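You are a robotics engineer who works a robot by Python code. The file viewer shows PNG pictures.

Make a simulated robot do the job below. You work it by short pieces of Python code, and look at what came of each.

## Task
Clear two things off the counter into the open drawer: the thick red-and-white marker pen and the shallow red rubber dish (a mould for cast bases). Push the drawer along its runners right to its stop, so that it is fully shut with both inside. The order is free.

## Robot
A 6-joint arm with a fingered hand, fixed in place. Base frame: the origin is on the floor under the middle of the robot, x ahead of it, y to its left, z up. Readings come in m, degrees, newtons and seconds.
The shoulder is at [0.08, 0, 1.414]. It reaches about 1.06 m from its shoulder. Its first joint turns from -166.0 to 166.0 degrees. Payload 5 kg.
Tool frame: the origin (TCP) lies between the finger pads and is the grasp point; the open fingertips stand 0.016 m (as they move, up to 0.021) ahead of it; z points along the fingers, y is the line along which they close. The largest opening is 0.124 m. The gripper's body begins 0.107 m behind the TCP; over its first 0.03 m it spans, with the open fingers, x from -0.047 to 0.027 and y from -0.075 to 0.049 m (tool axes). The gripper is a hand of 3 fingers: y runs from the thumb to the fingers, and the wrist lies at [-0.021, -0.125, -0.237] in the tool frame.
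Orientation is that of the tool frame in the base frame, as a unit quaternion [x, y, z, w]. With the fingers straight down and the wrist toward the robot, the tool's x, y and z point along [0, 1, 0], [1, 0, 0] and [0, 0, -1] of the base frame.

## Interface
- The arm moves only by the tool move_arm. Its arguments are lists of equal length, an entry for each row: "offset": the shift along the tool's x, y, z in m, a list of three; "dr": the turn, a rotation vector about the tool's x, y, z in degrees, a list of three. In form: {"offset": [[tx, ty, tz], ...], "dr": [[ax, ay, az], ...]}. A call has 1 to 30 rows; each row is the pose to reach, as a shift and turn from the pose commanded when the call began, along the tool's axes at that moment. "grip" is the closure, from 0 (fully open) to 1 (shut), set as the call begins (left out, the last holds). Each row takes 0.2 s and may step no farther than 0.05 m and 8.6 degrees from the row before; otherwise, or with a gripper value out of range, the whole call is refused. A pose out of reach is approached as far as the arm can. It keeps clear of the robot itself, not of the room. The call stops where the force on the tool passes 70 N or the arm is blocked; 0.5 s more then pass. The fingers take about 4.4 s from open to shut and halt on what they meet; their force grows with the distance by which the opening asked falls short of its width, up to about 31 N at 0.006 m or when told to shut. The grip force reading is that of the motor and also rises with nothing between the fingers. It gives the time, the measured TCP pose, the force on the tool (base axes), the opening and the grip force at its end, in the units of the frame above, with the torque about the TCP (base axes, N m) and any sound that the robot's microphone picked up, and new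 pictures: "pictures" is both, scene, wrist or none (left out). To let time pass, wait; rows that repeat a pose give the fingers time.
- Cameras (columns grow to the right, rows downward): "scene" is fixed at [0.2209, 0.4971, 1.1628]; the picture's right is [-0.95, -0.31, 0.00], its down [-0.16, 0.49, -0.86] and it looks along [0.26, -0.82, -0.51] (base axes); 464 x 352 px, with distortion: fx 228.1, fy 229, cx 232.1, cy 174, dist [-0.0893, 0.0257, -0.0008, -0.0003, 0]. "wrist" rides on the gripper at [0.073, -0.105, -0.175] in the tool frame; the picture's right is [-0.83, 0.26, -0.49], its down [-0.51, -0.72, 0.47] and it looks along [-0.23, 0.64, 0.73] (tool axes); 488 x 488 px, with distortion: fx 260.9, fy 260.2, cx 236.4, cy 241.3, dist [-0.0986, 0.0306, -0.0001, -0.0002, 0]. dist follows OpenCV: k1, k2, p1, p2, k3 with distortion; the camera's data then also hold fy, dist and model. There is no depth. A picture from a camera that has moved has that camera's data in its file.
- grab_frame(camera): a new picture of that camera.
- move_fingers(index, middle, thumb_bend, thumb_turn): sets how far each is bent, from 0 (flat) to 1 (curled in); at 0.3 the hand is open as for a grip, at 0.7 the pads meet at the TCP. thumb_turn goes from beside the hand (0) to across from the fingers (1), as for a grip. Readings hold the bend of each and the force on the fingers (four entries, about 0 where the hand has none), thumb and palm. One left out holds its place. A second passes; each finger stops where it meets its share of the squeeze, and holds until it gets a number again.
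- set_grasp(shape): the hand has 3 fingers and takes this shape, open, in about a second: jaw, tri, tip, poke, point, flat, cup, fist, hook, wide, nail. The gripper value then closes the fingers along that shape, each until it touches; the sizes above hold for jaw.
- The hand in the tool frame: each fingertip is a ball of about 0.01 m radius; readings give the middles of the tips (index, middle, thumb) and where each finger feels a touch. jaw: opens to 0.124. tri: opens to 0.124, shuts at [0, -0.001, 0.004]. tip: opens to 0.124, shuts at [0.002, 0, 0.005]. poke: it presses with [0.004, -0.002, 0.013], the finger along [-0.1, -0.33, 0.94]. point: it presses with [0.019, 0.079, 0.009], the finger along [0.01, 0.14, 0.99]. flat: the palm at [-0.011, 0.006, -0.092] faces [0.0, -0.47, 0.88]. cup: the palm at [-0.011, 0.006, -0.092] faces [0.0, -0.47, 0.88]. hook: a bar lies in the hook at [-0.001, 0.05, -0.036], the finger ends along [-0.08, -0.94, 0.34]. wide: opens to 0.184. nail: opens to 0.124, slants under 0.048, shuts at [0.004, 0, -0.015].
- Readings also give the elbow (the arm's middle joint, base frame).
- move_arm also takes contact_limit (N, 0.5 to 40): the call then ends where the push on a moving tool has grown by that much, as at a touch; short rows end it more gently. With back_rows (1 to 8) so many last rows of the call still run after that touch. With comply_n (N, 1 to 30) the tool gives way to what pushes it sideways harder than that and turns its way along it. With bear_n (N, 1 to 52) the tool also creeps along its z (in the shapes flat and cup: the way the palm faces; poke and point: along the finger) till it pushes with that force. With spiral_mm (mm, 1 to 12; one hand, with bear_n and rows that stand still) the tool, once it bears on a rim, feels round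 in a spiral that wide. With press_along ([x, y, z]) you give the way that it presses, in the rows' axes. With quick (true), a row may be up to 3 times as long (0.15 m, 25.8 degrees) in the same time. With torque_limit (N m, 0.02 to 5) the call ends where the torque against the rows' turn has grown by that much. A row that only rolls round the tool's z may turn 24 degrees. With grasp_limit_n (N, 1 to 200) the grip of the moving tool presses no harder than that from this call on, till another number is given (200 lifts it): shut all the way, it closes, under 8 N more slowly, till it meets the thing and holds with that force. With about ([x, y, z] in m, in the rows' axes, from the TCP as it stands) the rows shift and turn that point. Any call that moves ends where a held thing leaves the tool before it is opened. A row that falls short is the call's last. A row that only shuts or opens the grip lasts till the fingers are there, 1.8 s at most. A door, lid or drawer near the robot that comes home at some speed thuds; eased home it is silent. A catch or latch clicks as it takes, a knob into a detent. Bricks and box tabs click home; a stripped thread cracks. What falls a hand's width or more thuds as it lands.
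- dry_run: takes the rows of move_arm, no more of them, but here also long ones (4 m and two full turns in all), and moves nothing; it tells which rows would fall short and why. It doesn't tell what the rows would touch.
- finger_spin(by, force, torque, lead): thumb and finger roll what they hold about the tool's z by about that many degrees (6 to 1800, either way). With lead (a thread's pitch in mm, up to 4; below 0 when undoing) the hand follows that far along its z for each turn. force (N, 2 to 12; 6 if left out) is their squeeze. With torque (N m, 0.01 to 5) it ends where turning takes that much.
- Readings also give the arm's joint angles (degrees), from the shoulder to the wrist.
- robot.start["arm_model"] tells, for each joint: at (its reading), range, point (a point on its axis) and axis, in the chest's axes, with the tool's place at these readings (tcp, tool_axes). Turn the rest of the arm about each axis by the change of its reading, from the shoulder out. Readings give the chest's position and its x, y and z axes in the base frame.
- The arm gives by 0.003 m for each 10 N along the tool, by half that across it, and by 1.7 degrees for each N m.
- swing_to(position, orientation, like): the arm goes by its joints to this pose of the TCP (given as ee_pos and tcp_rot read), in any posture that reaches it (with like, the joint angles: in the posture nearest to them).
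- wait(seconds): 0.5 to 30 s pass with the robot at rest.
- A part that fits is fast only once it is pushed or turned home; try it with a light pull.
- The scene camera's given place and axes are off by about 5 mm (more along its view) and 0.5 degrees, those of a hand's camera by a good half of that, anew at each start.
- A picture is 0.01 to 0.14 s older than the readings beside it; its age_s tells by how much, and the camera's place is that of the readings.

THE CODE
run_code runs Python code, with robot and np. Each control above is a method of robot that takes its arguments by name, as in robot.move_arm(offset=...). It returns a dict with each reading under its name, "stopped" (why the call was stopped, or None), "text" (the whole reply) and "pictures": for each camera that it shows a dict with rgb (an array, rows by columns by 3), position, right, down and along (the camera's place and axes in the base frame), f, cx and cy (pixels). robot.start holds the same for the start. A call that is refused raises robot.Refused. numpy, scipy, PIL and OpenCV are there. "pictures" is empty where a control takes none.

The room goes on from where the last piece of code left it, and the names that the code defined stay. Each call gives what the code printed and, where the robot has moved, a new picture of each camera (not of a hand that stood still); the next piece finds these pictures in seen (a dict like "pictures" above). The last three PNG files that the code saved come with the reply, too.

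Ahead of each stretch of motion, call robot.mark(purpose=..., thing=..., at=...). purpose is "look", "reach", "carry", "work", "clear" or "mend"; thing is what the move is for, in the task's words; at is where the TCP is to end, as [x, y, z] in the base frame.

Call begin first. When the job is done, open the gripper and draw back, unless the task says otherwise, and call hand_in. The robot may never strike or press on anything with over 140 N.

Request:
begin()

```text
The code runs in /workdir/runs/start0.
t: 0.0
ee_pos: [0.2834, -0.5519, 1.0078]
tcp_rot: [0.707, 0.707, 0.0, 0.0]
contact_force: [-0.2, 0.2, 0.0]
ft_torque: [-0.01, 0.03, -0.01]
grip_width: 0.1234
grasp_force: 0.1
shape: jaw
bend: [0.3, 0.3, 0.3, 0.97]
finger forces: [0.0, 0.0, 0.0, 0.1, 0.0, 0.1]
fingertips: [[0.0102, 0.0713, 0.0044], [-0.0166, 0.0721, 0.0049], [0.0, -0.0717, 0.0023]]
joint angles: [82.2, 31.1, 0.0, 91.8, 39.8, -111.5, -63.3]
elbow: [0.112, -0.2451, 1.0812]
chest position: [-0.0001, -0.0001, 1.4128]
chest axes: [[1.0, -0.0002, 0.0], [0.0002, 1.0, 0.0001], [0.0, -0.0001, 1.0]]
at 0 s; pictures: scene, wrist
```

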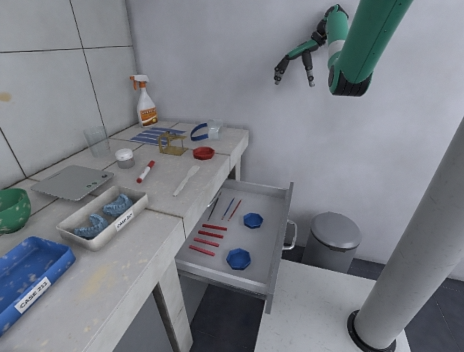

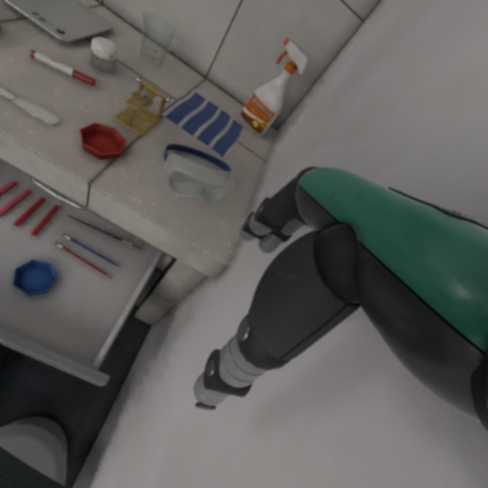

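```python
import numpy as np, cv2
from PIL import Image
s=robot.start
for k,v in s.items():
    if k not in('pictures','text'): print(k,v)
for c,p in s['pictures'].items():
    print(c,{k:v for k,v in p.items() if k!='rgb'})
    im=Image.fromarray(p['rgb']); im.resize((im.width*3,im.height*3),Image.LANCZOS).save(c+'0.png')
```

```text
stopped None
t 0.0
ee_pos [0.2834, -0.5519, 1.0078]
tcp_rot [0.707, 0.707, 0.0, 0.0]
contact_force [-0.2, 0.2, 0.0]
ft_torque [-0.01, 0.03, -0.01]
grip_width 0.1234
grasp_force 0.1
shape jaw
bend [0.3, 0.3, 0.3, 0.97]
finger forces [0.0, 0.0, 0.0, 0.1, 0.0, 0.1]
fingertips [[0.0102, 0.0713, 0.0044], [-0.0166, 0.0721, 0.0049], [0.0, -0.0717, 0.0023]]
joint angles [82.2, 31.1, 0.0, 91.8, 39.8, -111.5, -63.3]
elbow [0.112, -0.2451, 1.0812]
chest position [-0.0001, -0.0001, 1.4128]
chest axes [[1.0, -0.0002, 0.0], [0.0002, 1.0, 0.0001], [0.0, -0.0001, 1.0]]
arm_model {'at': [82.23, 31.12, 0.0, 91.84, 39.85, -111.48, -63.3], 'range': [[-164.0, 164.0], [-66.0, 124.0], [0.0, 0.0], [2.0, 147.0], [-164.0, 164.0], [-115.0, 55.0], [-172.0, 172.0]], 'point': [[0.08, 0.0001, 0.1069], [0.08, 0.0001, 0.0002], [0.0887, -0.0637, -0.1064], [0.1136, -0.246, -0.3346], [0.1299, -0.3653, -0.3038], [0.1582, -0.5733, -0.1676], [0.2004, -0.5733, -0.2235]], 'axis': [[0.0, -0.0001, -1.0], [-0.9908, -0.1351, 0.0], [0.0, 0.0, 0.0], [-0.9908, -0.1351, 0.0], [0.1134, -0.8313, 0.5441], [-0.7136, -0.4492, -0.5376], [0.6018, -0.0002, -0.7987]], 'slides': [False, False, False, False, False, False, False], 'tcp': [0.283, -0.552, -0.4051], 'tool_axes': [[0.0002, 1.0, -0.0001], [1.0, -0.0002, -0.0001], [-0.0001, -0.0001, -1.0]]}
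scene {'position': array([0.2209, 0.4971, 1.1628]), 'right': array([-0.9517, -0.3071,  0.    ]), 'down': array([-0.1567,  0.4856, -0.86  ]), 'along': array([ 0.2641, -0.8185, -0.5103]), 'f': 228.1, 'cx': 232.1, 'cy': 174.0, 'fy': 229.0, 'dist': array([-0.0893,  0.0257, -0.0008, -0.0003,  0.    ]), 'model': 'radial', 'age_s': 0.1}
wrist {'position': array([ 0.1775, -0.4788,  1.1833]), 'right': array([ 0.262 , -0.8312,  0.4905]), 'down': array([-0.7218, -0.5061, -0.4722]), 'along': array([ 0.6407, -0.2303, -0.7325]), 'f': 260.9, 'cx': 236.4, 'cy': 241.3, 'fy': 260.2, 'dist': array([-0.0986,  0.0306, -0.0001, -0.0002,  0.    ]), 'model': 'radial', 'age_s': 0.115}
at 0 s; pictures: scene0.png, wrist0.png
```

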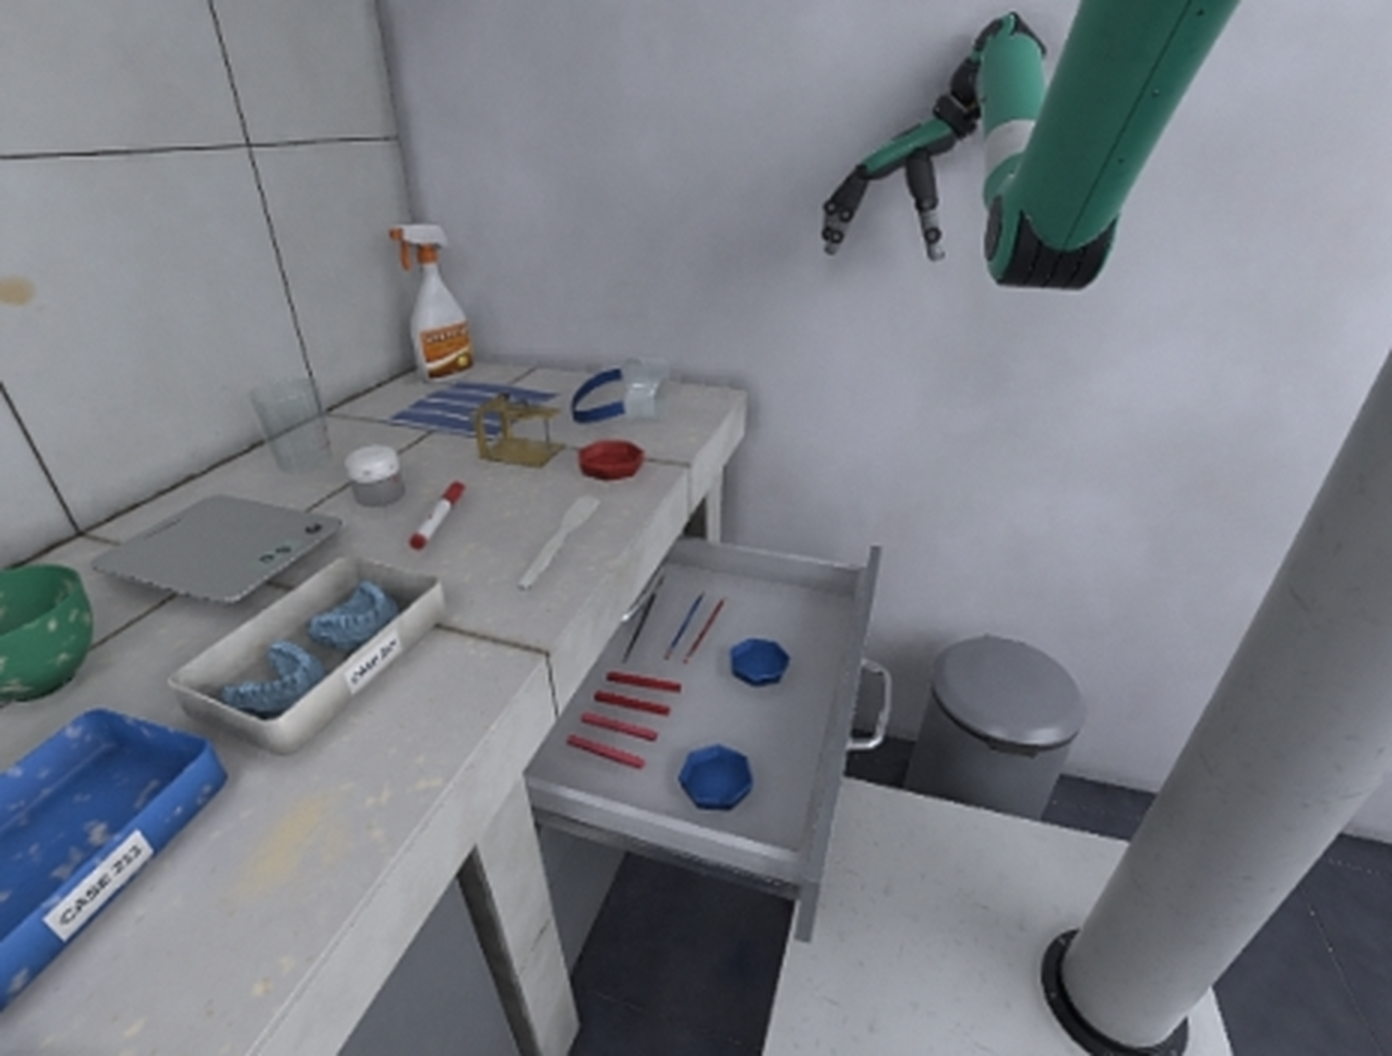

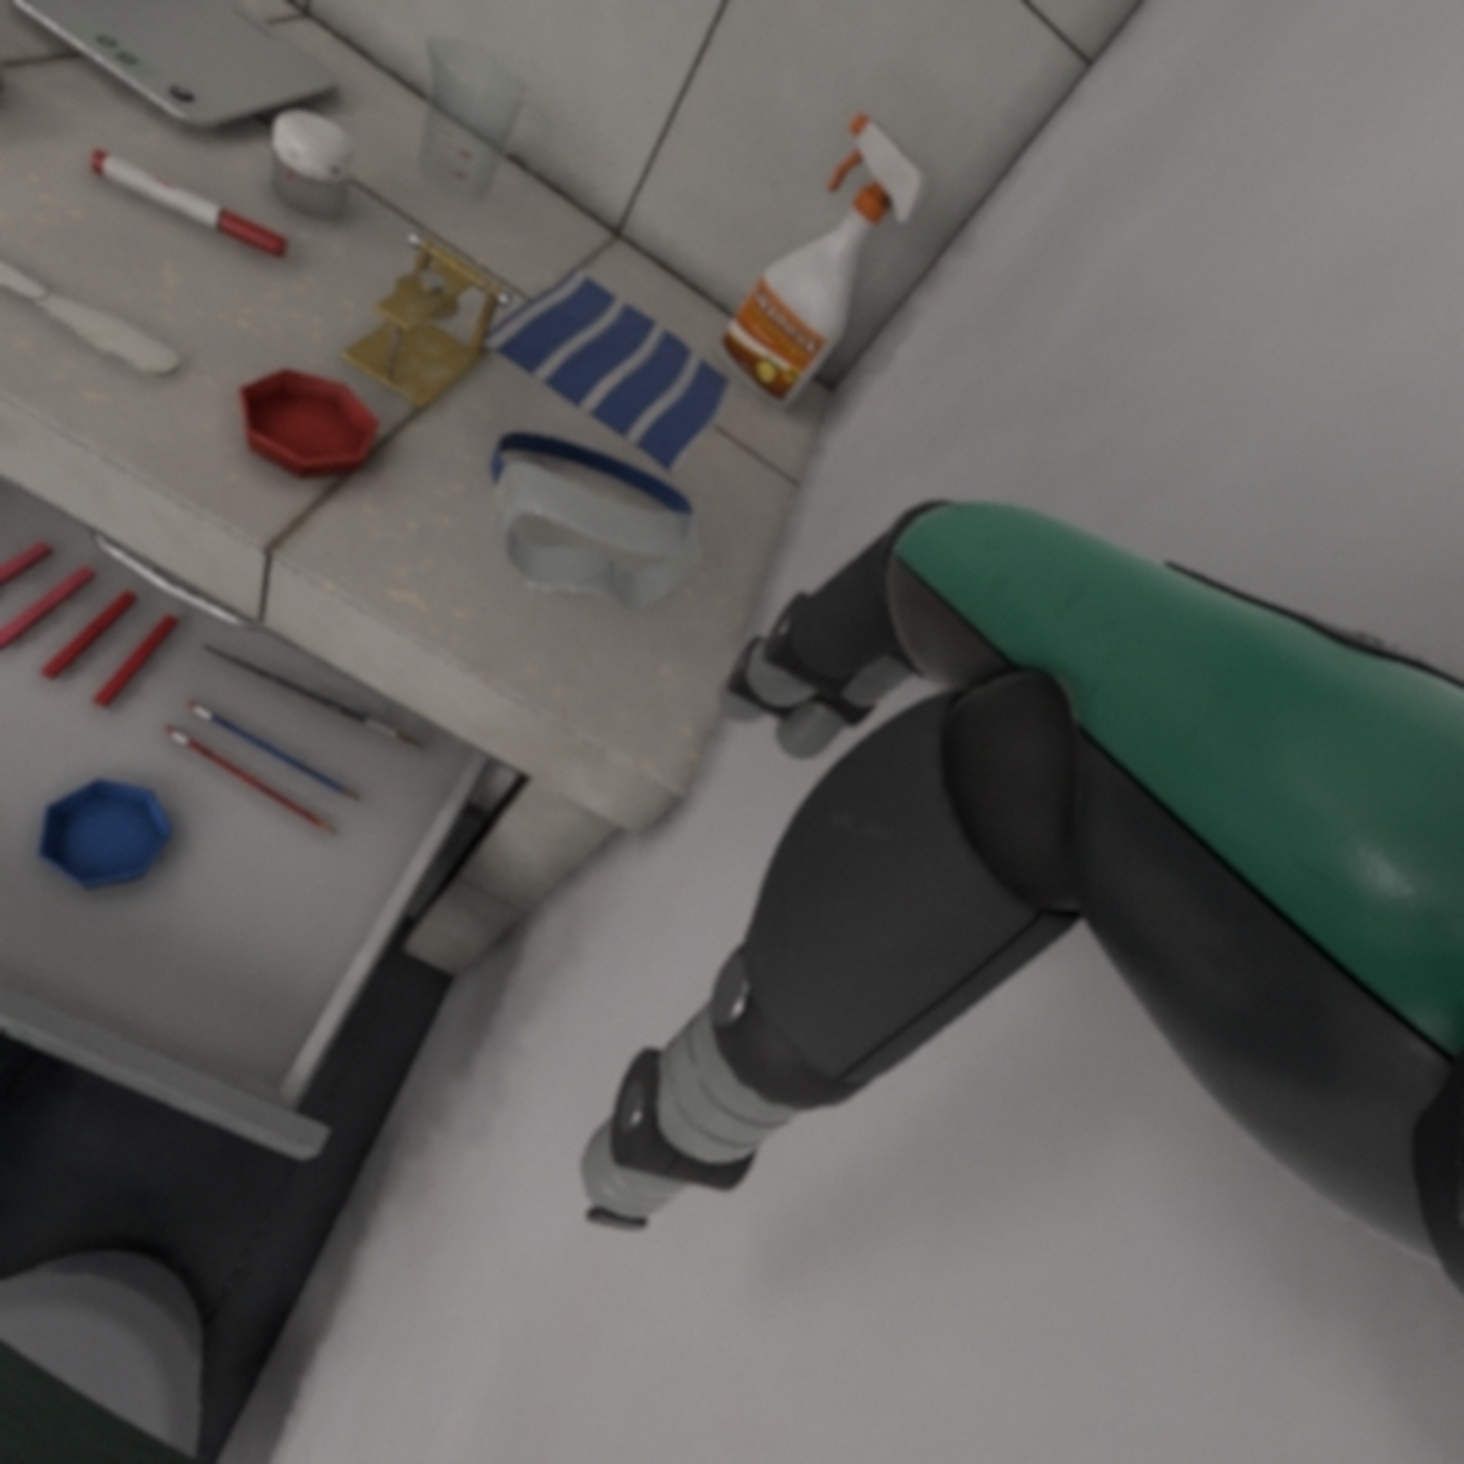

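```python
from scipy.spatial.transform import Rotation as Rot
def K(p): return np.array([[p['f'],0,p['cx']],[0,p['fy'],p['cy']],[0,0,1.]])
def Rc(p): return np.array([p['right'],p['down'],p['along']]).T
def ray(p,uv):
    n=cv2.undistortPointsIter(np.array([[uv]],float),K(p),np.array(p['dist'],float),None,None,(3,100,1e-9))[0,0]
    d=Rc(p)@np.array([n[0],n[1],1]); return np.array(p['position']),d/np.linalg.norm(d)
def proj(p,X):
    X=np.atleast_2d(np.array(X,float)); c=(X-p['position'])@Rc(p)
    return cv2.projectPoints(c,np.zeros(3),np.zeros(3),K(p),np.array(p['dist'],float))[0][:,0]
def tri(*obs):
    A=np.zeros((3,3));b=np.zeros(3)
    rs=[ray(p,uv) for p,uv in obs]
    for o,d in rs:
        M=np.eye(3)-np.outer(d,d);A+=M;b+=M@o
    X=np.linalg.solve(A,b)
    return X.round(4),[round(float(np.linalg.norm(np.cross(X-o,d))),4) for o,d in rs]
def onz(p,uv,z):
    o,d=ray(p,uv); return (o+d*(z-o[2])/d[2]).round(4)
def crop(p,box,sc,name,grid=10):
    im=Image.fromarray(p['rgb']).crop(box); im=im.resize((im.width*sc,im.height*sc),Image.BICUBIC)
    a=np.array(im).copy()
    for u in range((box[0]//grid+1)*grid,box[2],grid):
        x=int((u-box[0]+.5)*sc); cv2.line(a,(x,0),(x,8),(255,255,0),1); cv2.putText(a,str(u),(x-12,20),0,.4,(255,255,0),1)
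    for v in range((box[1]//grid+1)*grid,box[3],grid):
        y=int((v-box[1]+.5)*sc); cv2.line(a,(0,y),(8,y),(255,255,0),1); cv2.putText(a,str(v),(10,y+4),0,.4,(255,255,0),1)
    Image.fromarray(a).save(name)
S0=s['pictures']['scene'];W0=s['pictures']['wrist']
u3=lambda x,y:((x+.5)/3-.5,(y+.5)/3-.5)
pts={'mk end':((417,542),(99,162)),'mk cap':((458,487),(282,247)),'dish':((611,452),(309,415)),'seam edge':((690,465),(270,551)),'seam bottom':((690,510),(262,620)),
'blue':((760,655),(105,830)),'spat tip':((592,498),(176,364)),'jar top':((373,458),(313,140)),'drawer front far top':((877,547),(318,1145)),
'red pencil tip':((724,598),(335,832)),'red pencil end':((686,661),(168,729)),'blue tip':((703,593),(358,797)),'wax':((680,688),(102,704)),'wax b':((609,677),(173,620)),'counter corner':((745,390),(690,790)),'artic corner':((543,466),(346,354))}
for k,(a,b) in pts.items(): print(k,*tri((S0,u3(*a)),(W0,u3(*b))))
crop(S0,(120,110,260,210),9,'a.png'); crop(W0,(10,20,180,180),8,'b.png'); crop(S0,(165,165,315,325),8,'c.png')
```

```text
mk end [ 0.7102 -0.0092  0.7625] [0.0009, 0.0009]
mk cap [ 0.7442 -0.1354  0.7629] [0.0002, 0.0002]
dish [ 0.587  -0.2634  0.7758] [0.0014, 0.0014]
seam edge [ 0.4888 -0.3034  0.753 ] [0.0011, 0.0011]
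seam bottom [ 0.4881 -0.3044  0.6811] [0.0027, 0.0027]
blue [ 0.3672 -0.2593  0.4833] [0.0006, 0.0006]
spat tip [ 0.5753 -0.1718  0.7579] [0.0017, 0.0017]
jar top [ 0.8336 -0.0976  0.807 ] [0.0013, 0.0013]
drawer front far top [ 0.2275 -0.5193  0.5401] [0.0015, 0.0015]
red pencil tip [ 0.4635 -0.4048  0.4614] [0.0008, 0.0008]
red pencil end [ 0.4741 -0.2351  0.4626] [0.001, 0.001]
blue tip [ 0.5018 -0.4044  0.4641] [0.0003, 0.0003]
wax [ 0.4649 -0.1795  0.462 ] [0.0003, 0.0003]
wax b [ 0.571  -0.1688  0.4616] [0.0006, 0.0006]
counter corner [ 0.4923 -0.6164  0.7535] [0.0004, 0.0004]
artic corner [ 0.6788 -0.2348  0.7573] [0.0016, 0.0016]
at 0 s; pictures: a.png, b.png, c.png
```

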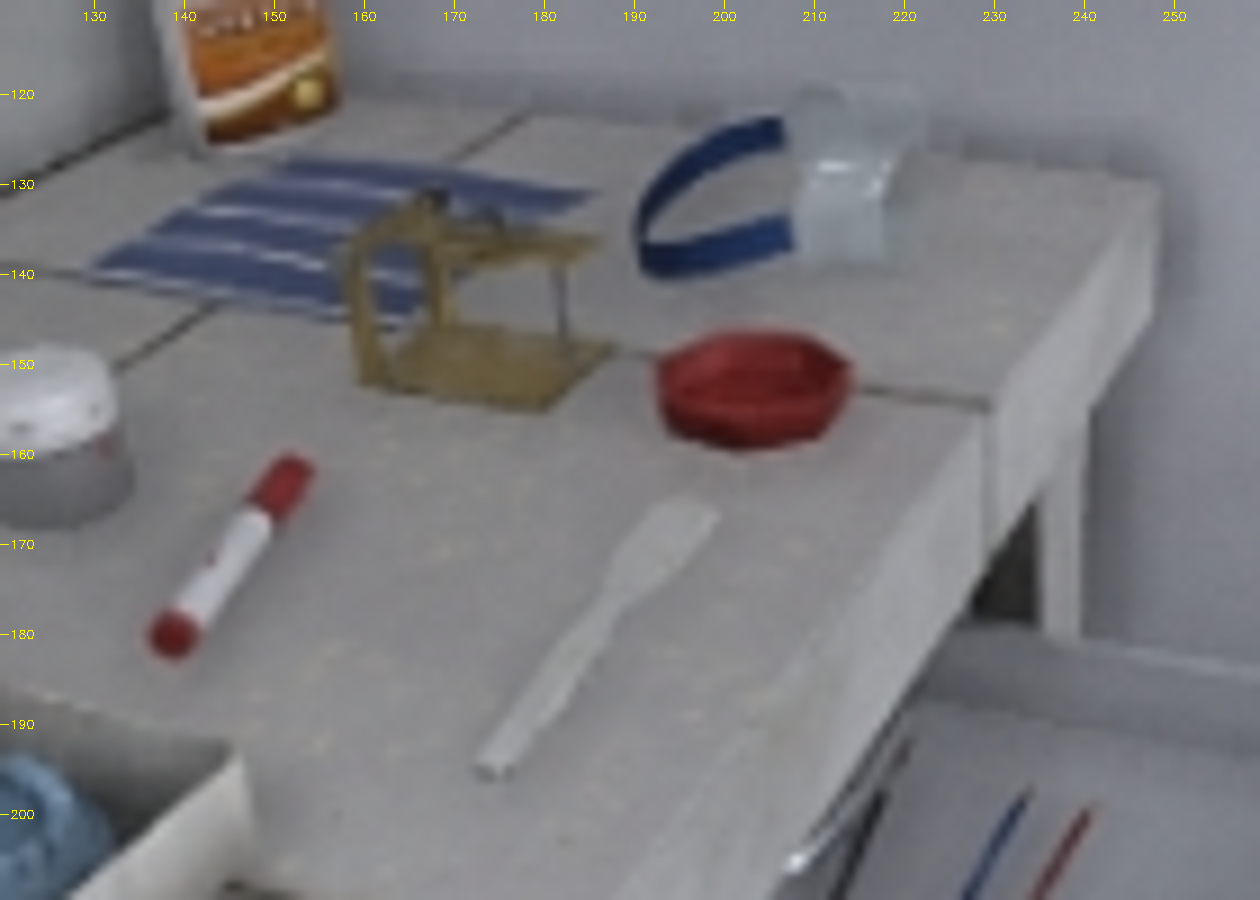

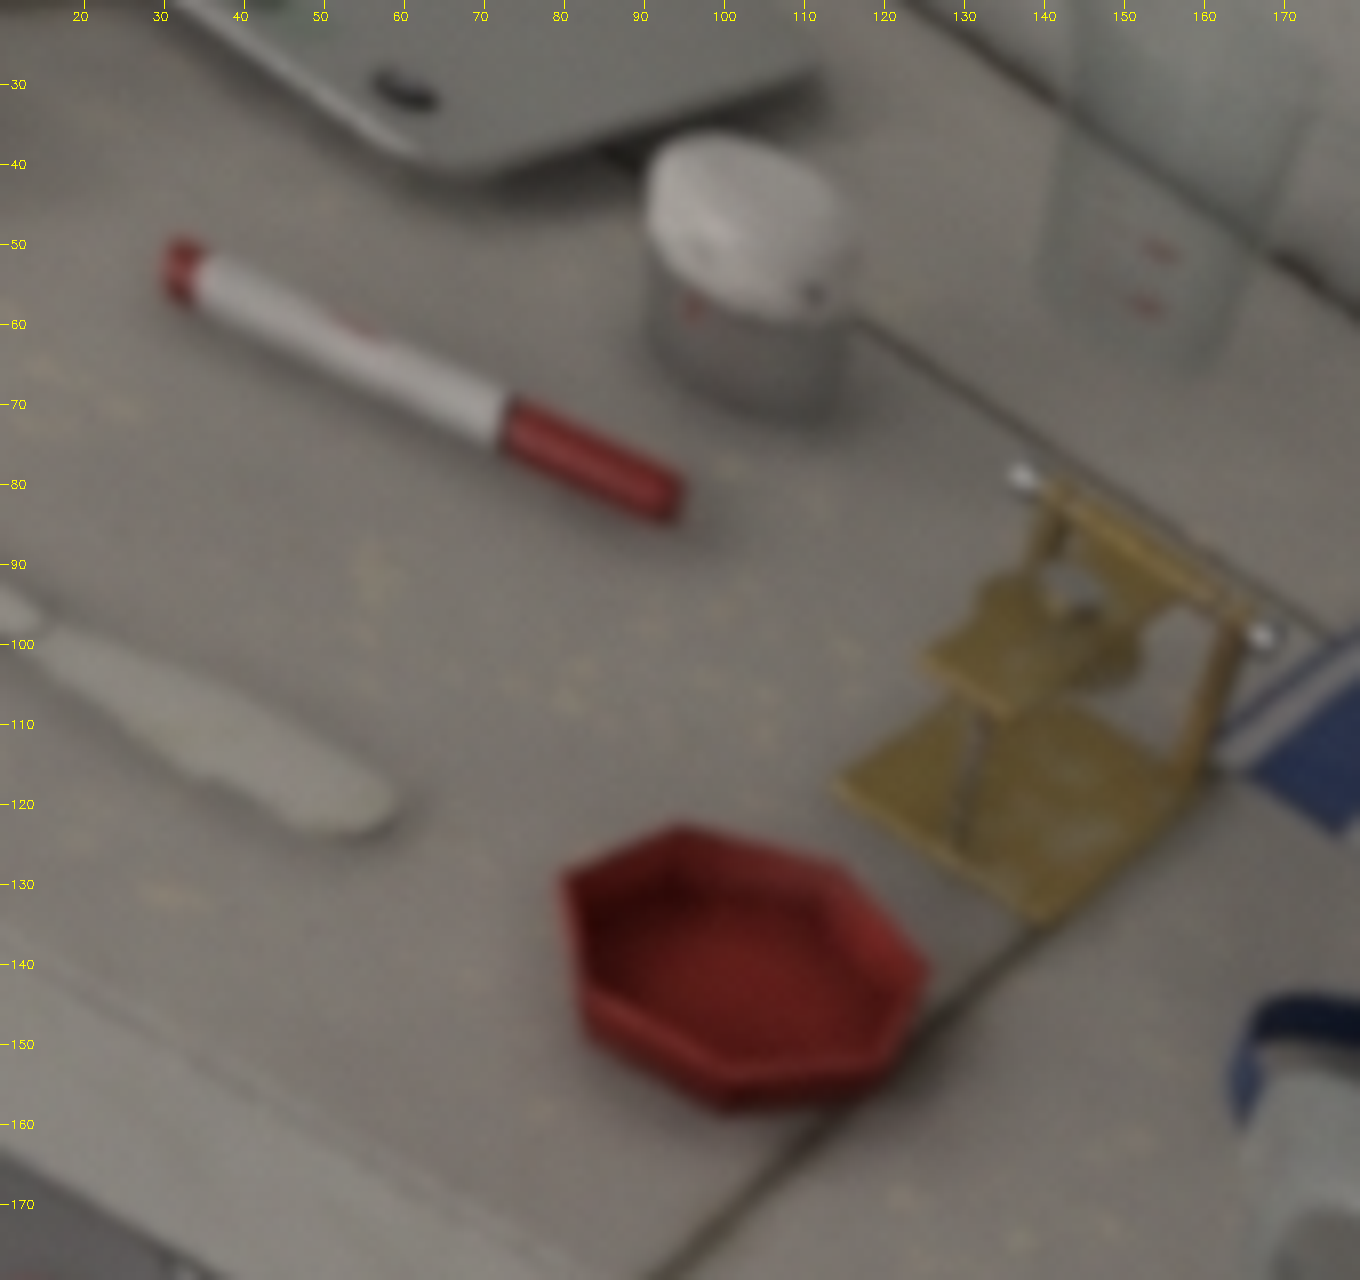

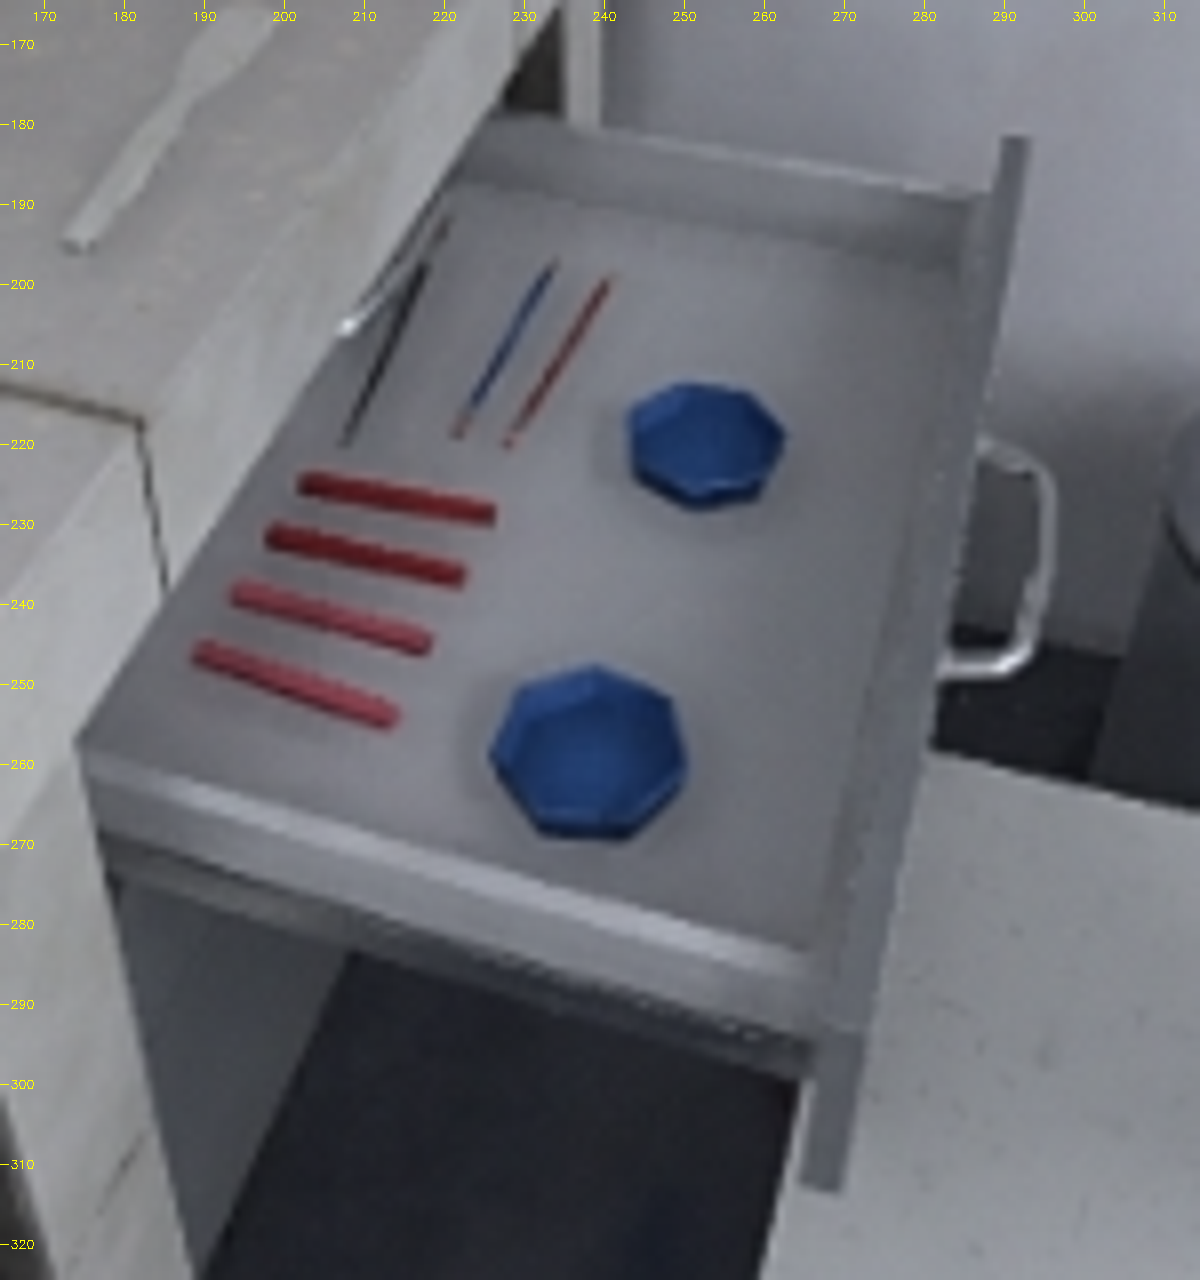

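```python
def top(p,z,xr,yr,res=0.001,name=None,g=0.05):
    xs=np.arange(xr[1],xr[0],-res); ys=np.arange(yr[1],yr[0],-res)
    X,Y=np.meshgrid(xs,ys,indexing='ij'); P=np.stack([X.ravel(),Y.ravel(),np.full(X.size,z)],1)
    c=(P-p['position'])@Rc(p); x=c[:,0]/c[:,2]; y=c[:,1]/c[:,2]; r2=x*x+y*y; k1,k2,p1,p2,_=p['dist']
    f=1+k1*r2+k2*r2*r2
    u=p['f']*(x*f+2*p1*x*y+p2*(r2+2*x*x))+p['cx']; v=p['fy']*(y*f+p1*(r2+2*y*y)+2*p2*x*y)+p['cy']
    u[c[:,2]<0.01]=-10
    a=cv2.remap(p['rgb'],u.reshape(X.shape).astype('f4'),v.reshape(X.shape).astype('f4'),cv2.INTER_CUBIC)
    for gx in np.arange(np.ceil(xr[0]/g)*g,xr[1],g):
        r=int(round((xr[1]-gx)/res)); cv2.putText(a,'%.2f'%gx,(0,r+4),0,.4,(255,255,0),1)
        for gy in np.arange(np.ceil(yr[0]/g)*g,yr[1],g):
            cc=int(round((yr[1]-gy)/res)); cv2.circle(a,(cc,r),1,(255,255,0),-1)
    for gy in np.arange(np.ceil(yr[0]/g)*g,yr[1],g):
        cc=int(round((yr[1]-gy)/res)); cv2.putText(a,'%.2f'%gy,(cc-18,12),0,.4,(255,255,0),1)
    if name: Image.fromarray(a).save(name)
    return a
Image.fromarray(np.vstack([top(S0,.756,(.45,.95),(-.6,.2),.0008),top(W0,.756,(.45,.95),(-.6,.2),.0008)])).save('a.png')
Image.fromarray(np.vstack([top(S0,.46,(.15,.65),(-.6,.2),.0008),top(W0,.46,(.15,.65),(-.6,.2),.0008)])).save('b.png')
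crop(W0,(0,150,240,400),6,'c.png')
cs=lambda x,y,box,sc:(box[0]+(x+.5)/sc-.5,box[1]+(y+.5)/sc-.5)
for z in(.772,.776):
  V=np.array([onz(W0,cs(x,y,(10,20),8),z) for x,y in [(560,878),(680,823),(838,865),(930,968),(888,1065),(728,1080),(583,995)]]); print(V,V.mean(0),np.linalg.norm(V-V.mean(0),axis=1))
B=(165,165)
for n,(x,y),z in [('front far out',(1030,138),.54),('front far in',(1003,137),.54),('front near out',(868,1035),.54),('front near in',(820,1030),.54),('side near',(805,960),.51),('side near b',(80,750),.51),('side far',(975,195),.51),('side far b',(600,130),.51),('handle',(1048,480),.49),('handle',(1020,660),.49),('blue near',(588,745),.48)]:
    print(n,onz(S0,cs(x,y,B,8),z))
print('upper handle',tri((S0,cs(345,327,B,8)),(W0,u3(103,545))))
```

```text
[[ 0.5753 -0.2191  0.772 ]
 [ 0.6155 -0.2251  0.772 ]
 [ 0.6344 -0.2597  0.772 ]
 [ 0.6192 -0.297   0.772 ]
 [ 0.5799 -0.3087  0.772 ]
 [ 0.5467 -0.285   0.772 ]
 [ 0.5458 -0.2464  0.772 ]] [ 0.58811429 -0.263       0.772     ] [0.045732   0.04675882 0.0464032  0.04606866 0.04643236 0.04689502
 0.04545392]
[[ 0.5715 -0.2217  0.776 ]
 [ 0.6112 -0.2276  0.776 ]
 [ 0.63   -0.2618  0.776 ]
 [ 0.6149 -0.2988  0.776 ]
 [ 0.576  -0.3103  0.776 ]
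 [ 0.5431 -0.2869  0.776 ]
 [ 0.5422 -0.2487  0.776 ]] [ 0.58412857 -0.26511429  0.776     ] [0.04521373 0.04626212 0.045991   0.04562464 0.04591103 0.04645386
 0.04502703]
front far out [ 0.2227 -0.5235  0.54  ]
front far in [ 0.2394 -0.5195  0.54  ]
front near out [0.2234 0.1045 0.54  ]
front near in [0.2404 0.1077 0.54  ]
side near [0.2525 0.0616 0.51  ]
side near b [0.5734 0.0601 0.51  ]
side far [ 0.2506 -0.4937  0.51  ]
side far b [ 0.499  -0.4946  0.51  ]
handle [ 0.1837 -0.2656  0.49  ]
handle [ 0.186  -0.1364  0.49  ]
blue near [ 0.3699 -0.0359  0.48  ]
upper handle (array([ 0.527 , -0.1472,  0.5974]), [0.0034, 0.0034])
at 0 s; pictures: a.png, b.png, c.png
```

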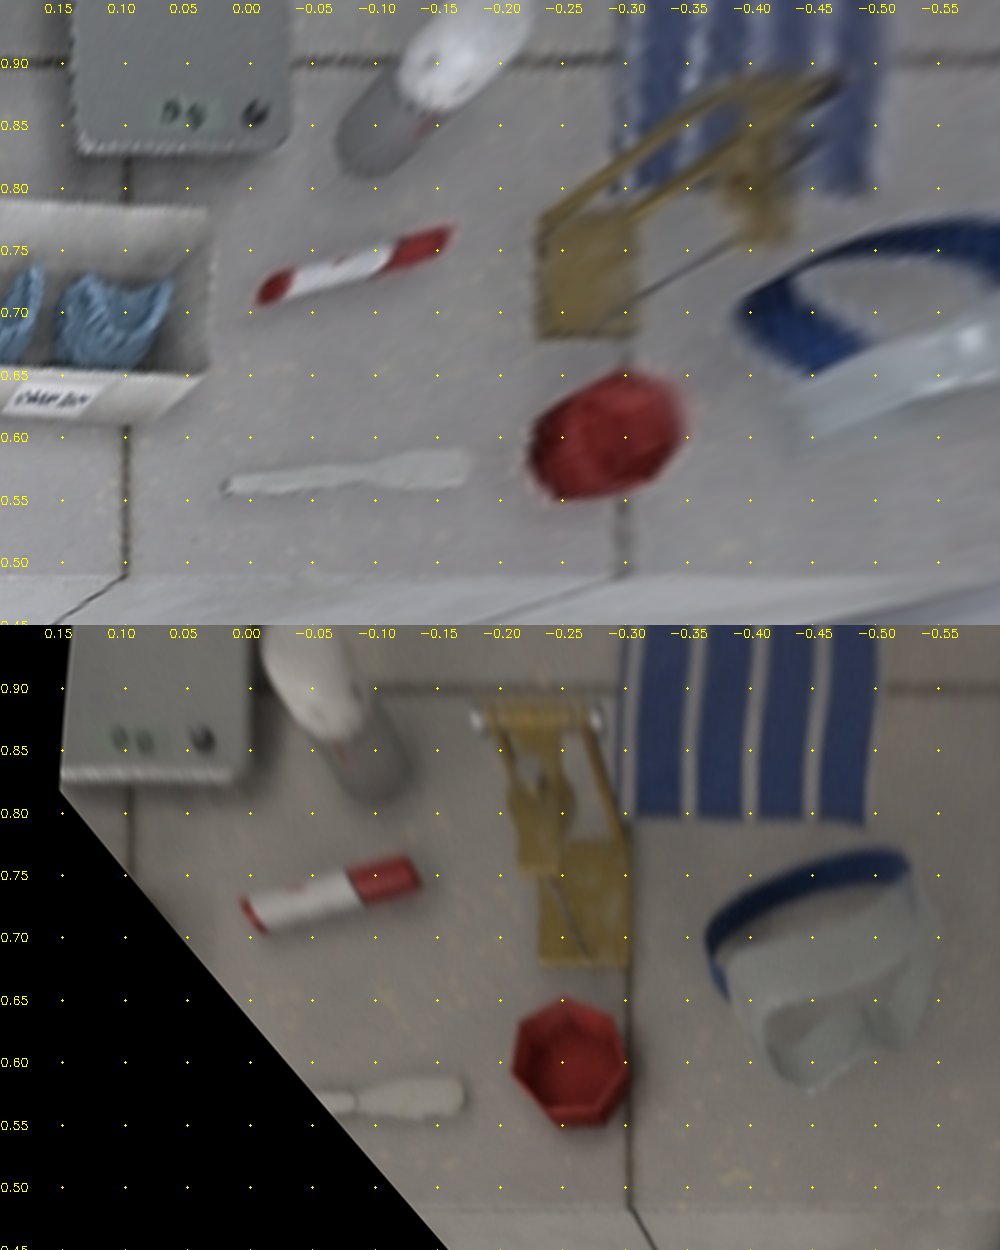

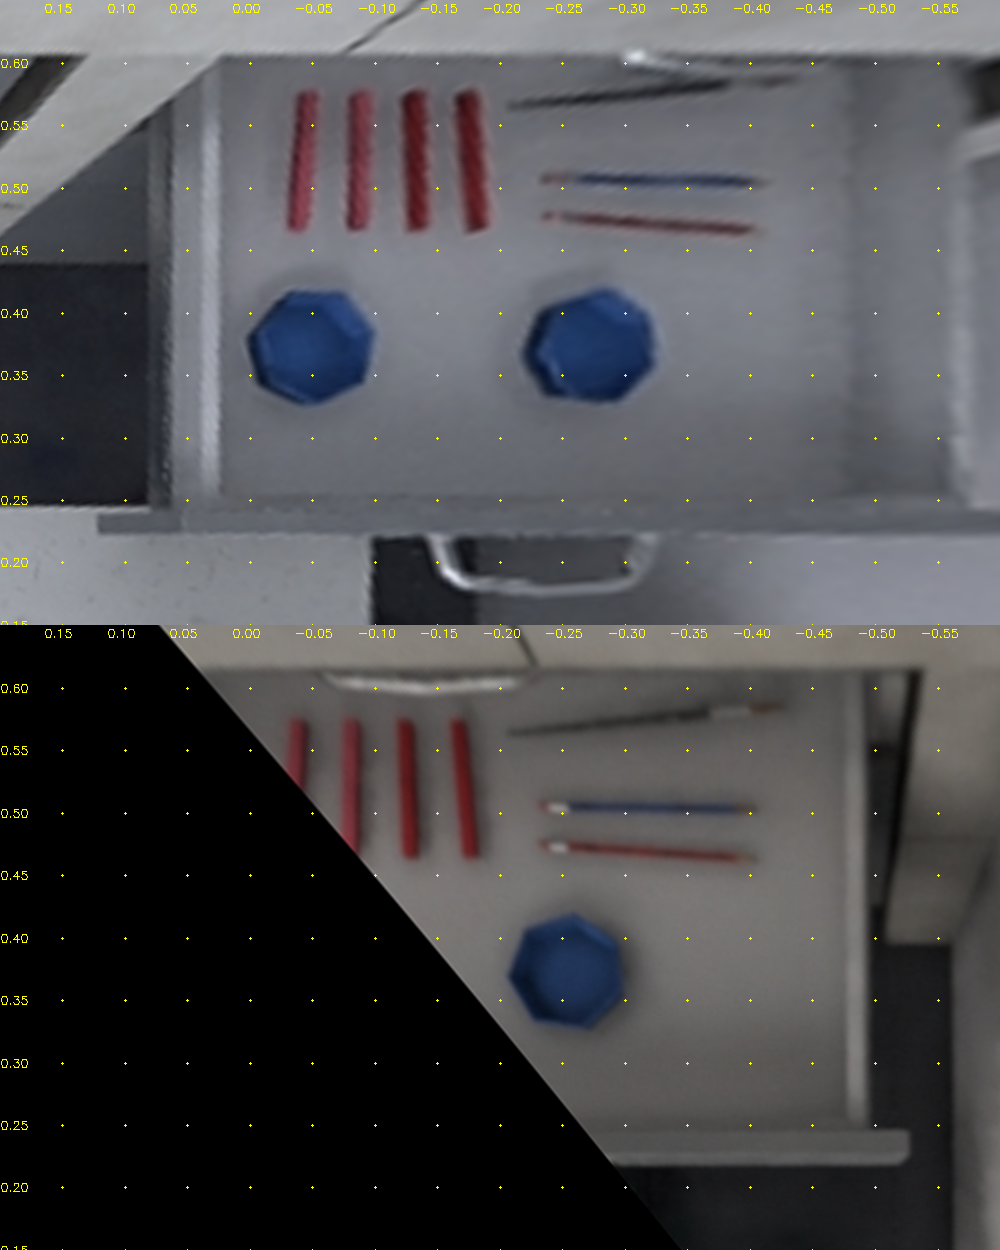

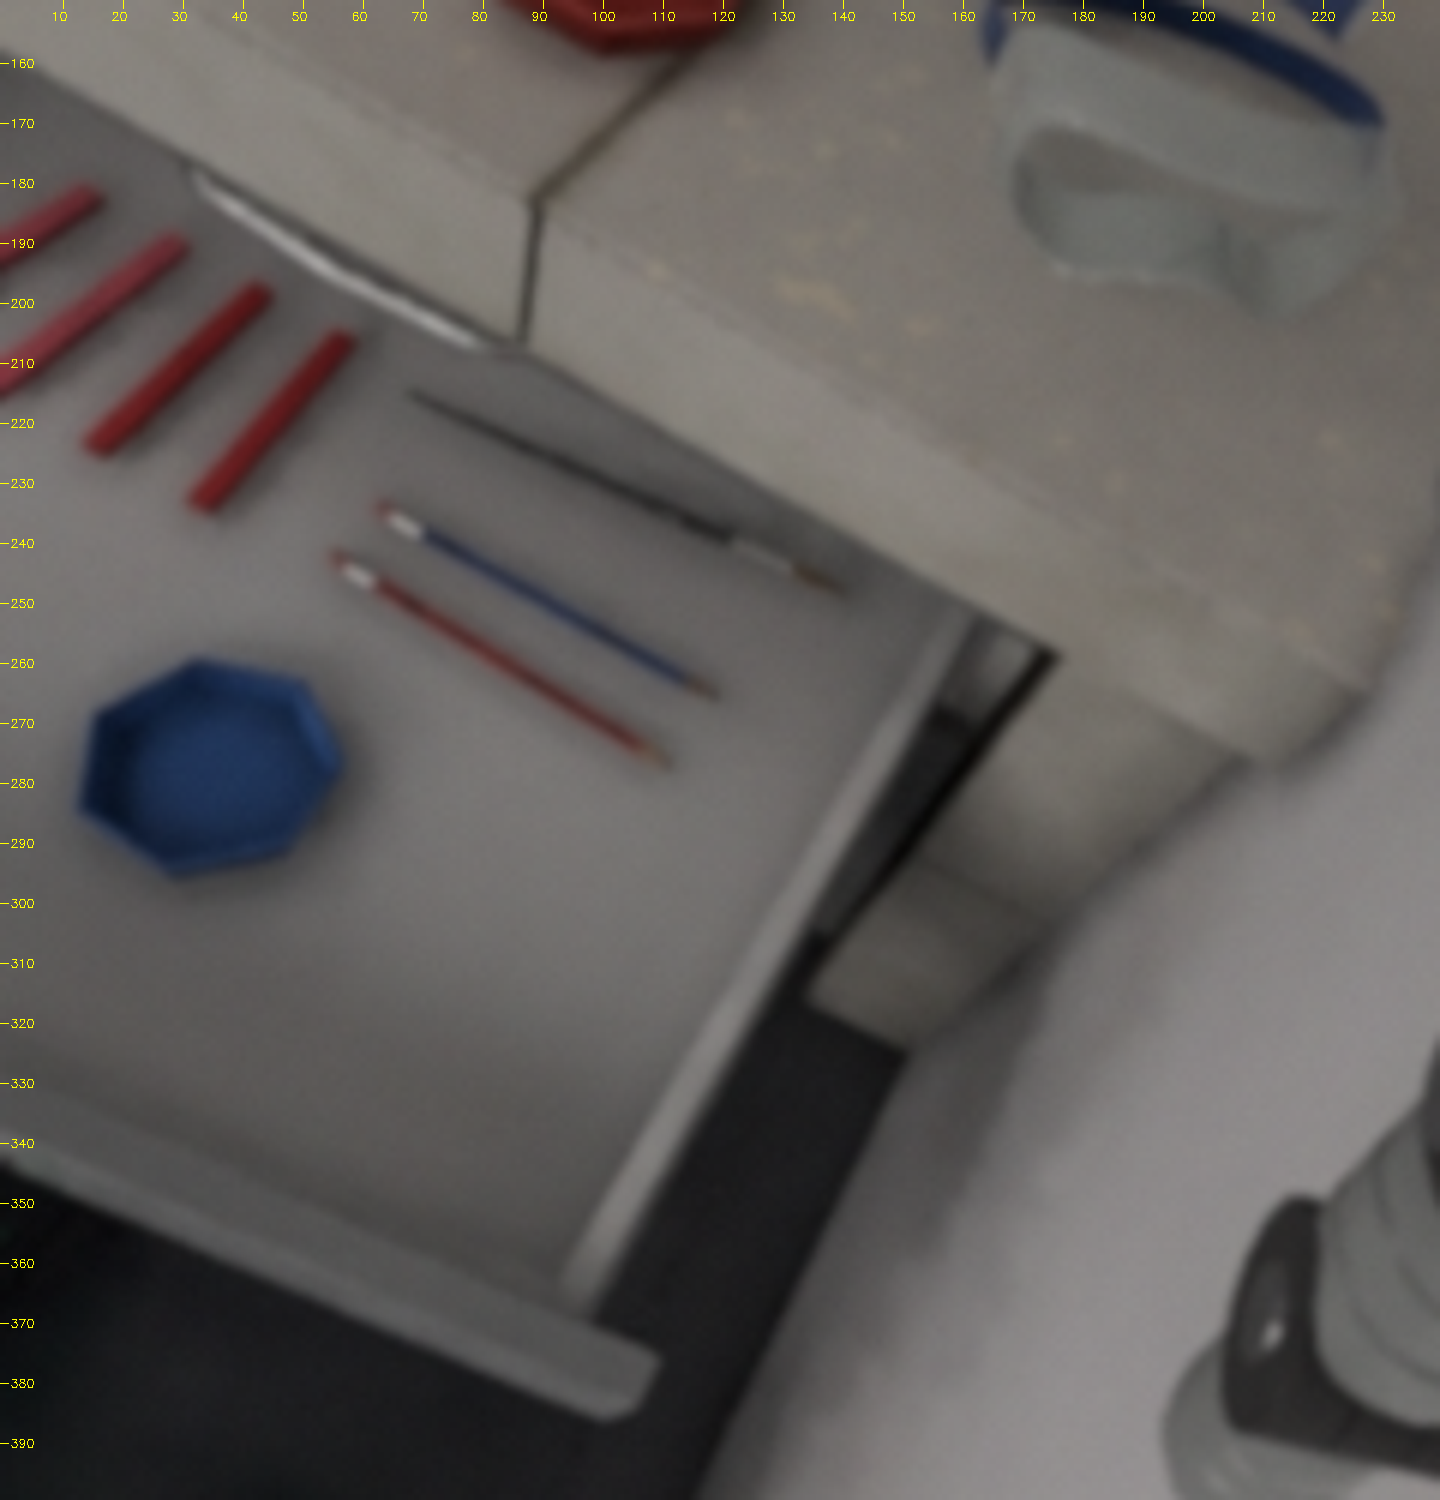

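```python
from scipy.optimize import least_squares
am=s['arm_model']; CH=np.array(s['chest position'])
q0=np.array(am['at']); AX=np.array(am['axis']); PT=np.array(am['point']); RG=np.array(am['range'])
def fk(q):
    R=np.eye(3);t=np.zeros(3);P=[]
    for i in range(7):
        P.append(R@PT[i]+t+CH)
        if i==2: continue
        r=Rot.from_rotvec(AX[i]/np.linalg.norm(AX[i])*np.radians(q[i]-q0[i])).as_matrix()
        t=R@(PT[i]-r@PT[i])+t; R=R@r
    return R@np.array(am['tcp'])+t+CH, R@np.array(am['tool_axes']).T, np.array(P)
IDX=[0,1,3,4,5,6]
def ik(p,R,qs):
    def f(x):
        q=np.zeros(7);q[IDX]=x;a,b,_=fk(q)
        return np.r_[a-p,0.2*Rot.from_matrix(b@R.T).as_rotvec()]
    r=least_squares(f,np.clip(np.array(qs)[IDX],RG[IDX,0]+.01,RG[IDX,1]-.01),bounds=(RG[IDX,0],RG[IDX,1]))
    q=np.zeros(7);q[IDX]=r.x; return q,np.linalg.norm(r.fun)
RD=np.array([[0,1,0],[1,0,0],[0,0,-1.]])
def ori(yaw=0,pitch=0,roll=0):
    # pitch>0: fingers lean forward
    return Rot.from_euler('z',yaw,degrees=True).as_matrix()@Rot.from_euler('y',-pitch,degrees=True).as_matrix()@Rot.from_euler('x',roll,degrees=True).as_matrix()@RD
np.set_printoptions(precision=4,suppress=True,linewidth=160)
print(fk(q0)[2])
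qs=[20,20,0,60,0,-40,0]
for n,p,o in [('dish',(.586,-.264,.77),(0,)),('dish',(.586,-.264,.77),(-22,)),('dish',(.586,-.264,.77),(-47,)),('dish',(.586,-.264,.77),(-73,)),('dish up',(.586,-.264,.87),(-22,)),('mk',(.727,-.072,.765),(15,)),('mk up',(.727,-.072,.865),(15,)),
 ('mid',(.365,-.148,.85),(-22,)),('mid',(.365,-.148,.85),(15,)),('pl',(.365,-.148,.475),(0,)),('pl2',(.35,-.375,.475),(-22,)),('pl2',(.35,-.375,.475),(0,)),('pl3',(.35,-.37,.465),(-60,)),('pl4',(.35,-.148,.465),(-60,)),('pl4',(.35,-.148,.465),(60,)),('pl4',(.35,-.148,.465),(-90,)),
 ('push',(.16,-.2,.49),(0,0)),('push',(.52,-.2,.49),(-15,0)),('push',(.52,-.2,.49),(-15,15)),('push',(.56,-.1,.515),(0,15)),('push',(.56,-.1,.515),(0,25)),('push',(.2,-.1,.515),(0,15))]:
    q,e=ik(np.array(p),ori(*o),qs); print(n,p,o,q.round(0),round(e,4),'elbow',fk(q)[2][3],'wrist',fk(q)[2][5])
```

```text
[[ 0.0799  0.      1.5197]
 [ 0.0799  0.      1.413 ]
 [ 0.0886 -0.0638  1.3064]
 [ 0.1135 -0.2461  1.0782]
 [ 0.1298 -0.3654  1.109 ]
 [ 0.1581 -0.5734  1.2452]
 [ 0.2003 -0.5734  1.1893]]
dish (0.586, -0.264, 0.77) (0,) [ 37.   9.   0.  86.  23. -66. -41.] 0.0 elbow [ 0.1649 -0.0636  1.0099] wrist [ 0.4612 -0.2854  1.0075]
dish (0.586, -0.264, 0.77) (-22,) [ 32.   6.   0.  91.   7. -60. -11.] 0.0 elbow [ 0.1477 -0.042   1.0038] wrist [ 0.4623 -0.2371  1.0075]
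dish (0.586, -0.264, 0.77) (-47,) [ 25.   5.   0.  92. -15. -63.  25.] 0.0 elbow [ 0.1493 -0.0321  1.0032] wrist [ 0.4853 -0.1874  1.0075]
dish (0.586, -0.264, 0.77) (-73,) [ 19.   9.   0.  87. -31. -75.  57.] 0.0 elbow [ 0.1782 -0.0331  1.0092] wrist [ 0.5291 -0.151   1.0076]
dish up (0.586, -0.264, 0.87) (-22,) [ 32.   8.   0. 104.   6. -75.  -9.] 0.0 elbow [ 0.1596 -0.0494  1.0068] wrist [ 0.4623 -0.2371  1.1075]
mk (0.727, -0.072, 0.765) (15,) [ 13.  20.   0.  71.  19. -59. -34.] 0.0 elbow [ 0.2531 -0.0407  1.036 ] wrist [ 0.612  -0.125   1.0025]
mk up (0.727, -0.072, 0.865) (15,) [ 13.  20.   0.  86.  17. -73. -28.] 0.0 elbow [ 0.2572 -0.0416  1.038 ] wrist [ 0.612  -0.125   1.1025]
mid (0.365, -0.148, 0.85) (-22,) [ 37. -29.   0. 134.  10. -69. -15.] 0.0 elbow [-0.0511  0.0984  1.0297] wrist [ 0.2413 -0.1211  1.0875]
mid (0.365, -0.148, 0.85) (15,) [ 50. -19.   0. 128.  33. -91. -59.] 0.0 elbow [0.0164 0.075  1.0079] wrist [ 0.25   -0.2009  1.0875]
pl (0.365, -0.148, 0.475) (0,) [ 47.  -6.   0.  52.  57. -32. -92.] 0.0 elbow [0.0767 0.0034 0.9962] wrist [ 0.2402 -0.1693  0.7125]
pl2 (0.35, -0.375, 0.475) (-22,) [  67.   23.    0.   12.   78.  -25. -114.] 0.0076 elbow [ 0.1583 -0.1807  1.0456] wrist [ 0.2277 -0.3411  0.7193]
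pl2 (0.35, -0.375, 0.475) (0,) [  68.   25.    0.   12.   63.  -35. -120.] 0.0246 elbow [ 0.1583 -0.1957  1.0534] wrist [ 0.2279 -0.3694  0.734 ]
pl3 (0.35, -0.37, 0.465) (-60,) [  55.   15.    0.   21. -100.   -3.  104.] 0.0 elbow [ 0.1628 -0.1195  1.0223] wrist [ 0.2692 -0.2727  0.7026]
pl4 (0.35, -0.148, 0.465) (-60,) [ 15.  -9.   0.  53. -61. -29.  96.] 0.0 elbow [0.0526 0.0073 0.9971] wrist [ 0.2692 -0.0507  0.7026]
pl4 (0.35, -0.148, 0.465) (60,) [  49.   21.    0.   12.   44.  -55. -142.] 0.0035 elbow [ 0.1989 -0.1393  1.0385] wrist [ 0.3045 -0.263   0.7061]
pl4 (0.35, -0.148, 0.465) (-90,) [  5.  -2.   0.  45. -50. -52. 119.] 0.0 elbow [ 0.1052 -0.0024  0.9969] wrist [ 0.3287 -0.0233  0.7026]
push (0.16, -0.2, 0.49) (0, 0) [ 101.   -9.    0.   59.   41.  -65. -125.] 0.0 elbow [0.0855 0.0273 0.9971] wrist [ 0.0352 -0.2213  0.7275]
push (0.52, -0.2, 0.49) (-15, 0) [ 31.  14.   0.  30.  50. -12. -63.] 0.0 elbow [ 0.1996 -0.0718  1.0202] wrist [ 0.3939 -0.1883  0.7275]
push (0.52, -0.2, 0.49) (-15, 15) [ 34.  18.   0.  12. -36.  25.  21.] 0.0026 elbow [ 0.2172 -0.0914  1.0301] wrist [ 0.3391 -0.1726  0.6902]
push (0.56, -0.1, 0.515) (0, 15) [  22.    8.    0.   35.  111.  -19. -126.] 0.0 elbow [ 0.1723 -0.0376  1.0082] wrist [ 0.378  -0.1213  0.7121]
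push (0.56, -0.1, 0.515) (0, 25) [  24.   16.    0.   12.  144.  -37. -162.] 0.0037 elbow [ 0.2215 -0.0634  1.0261] wrist [ 0.3472 -0.1197  0.6825]
push (0.2, -0.1, 0.515) (0, 15) [ 117.  -18.    0.   61.   46.  -79. -141.] 0.0 elbow [0.1205 0.0794 1.0058] wrist [ 0.018  -0.1213  0.7121]
at 0 s; pictures: none, as the robot has not moved
```

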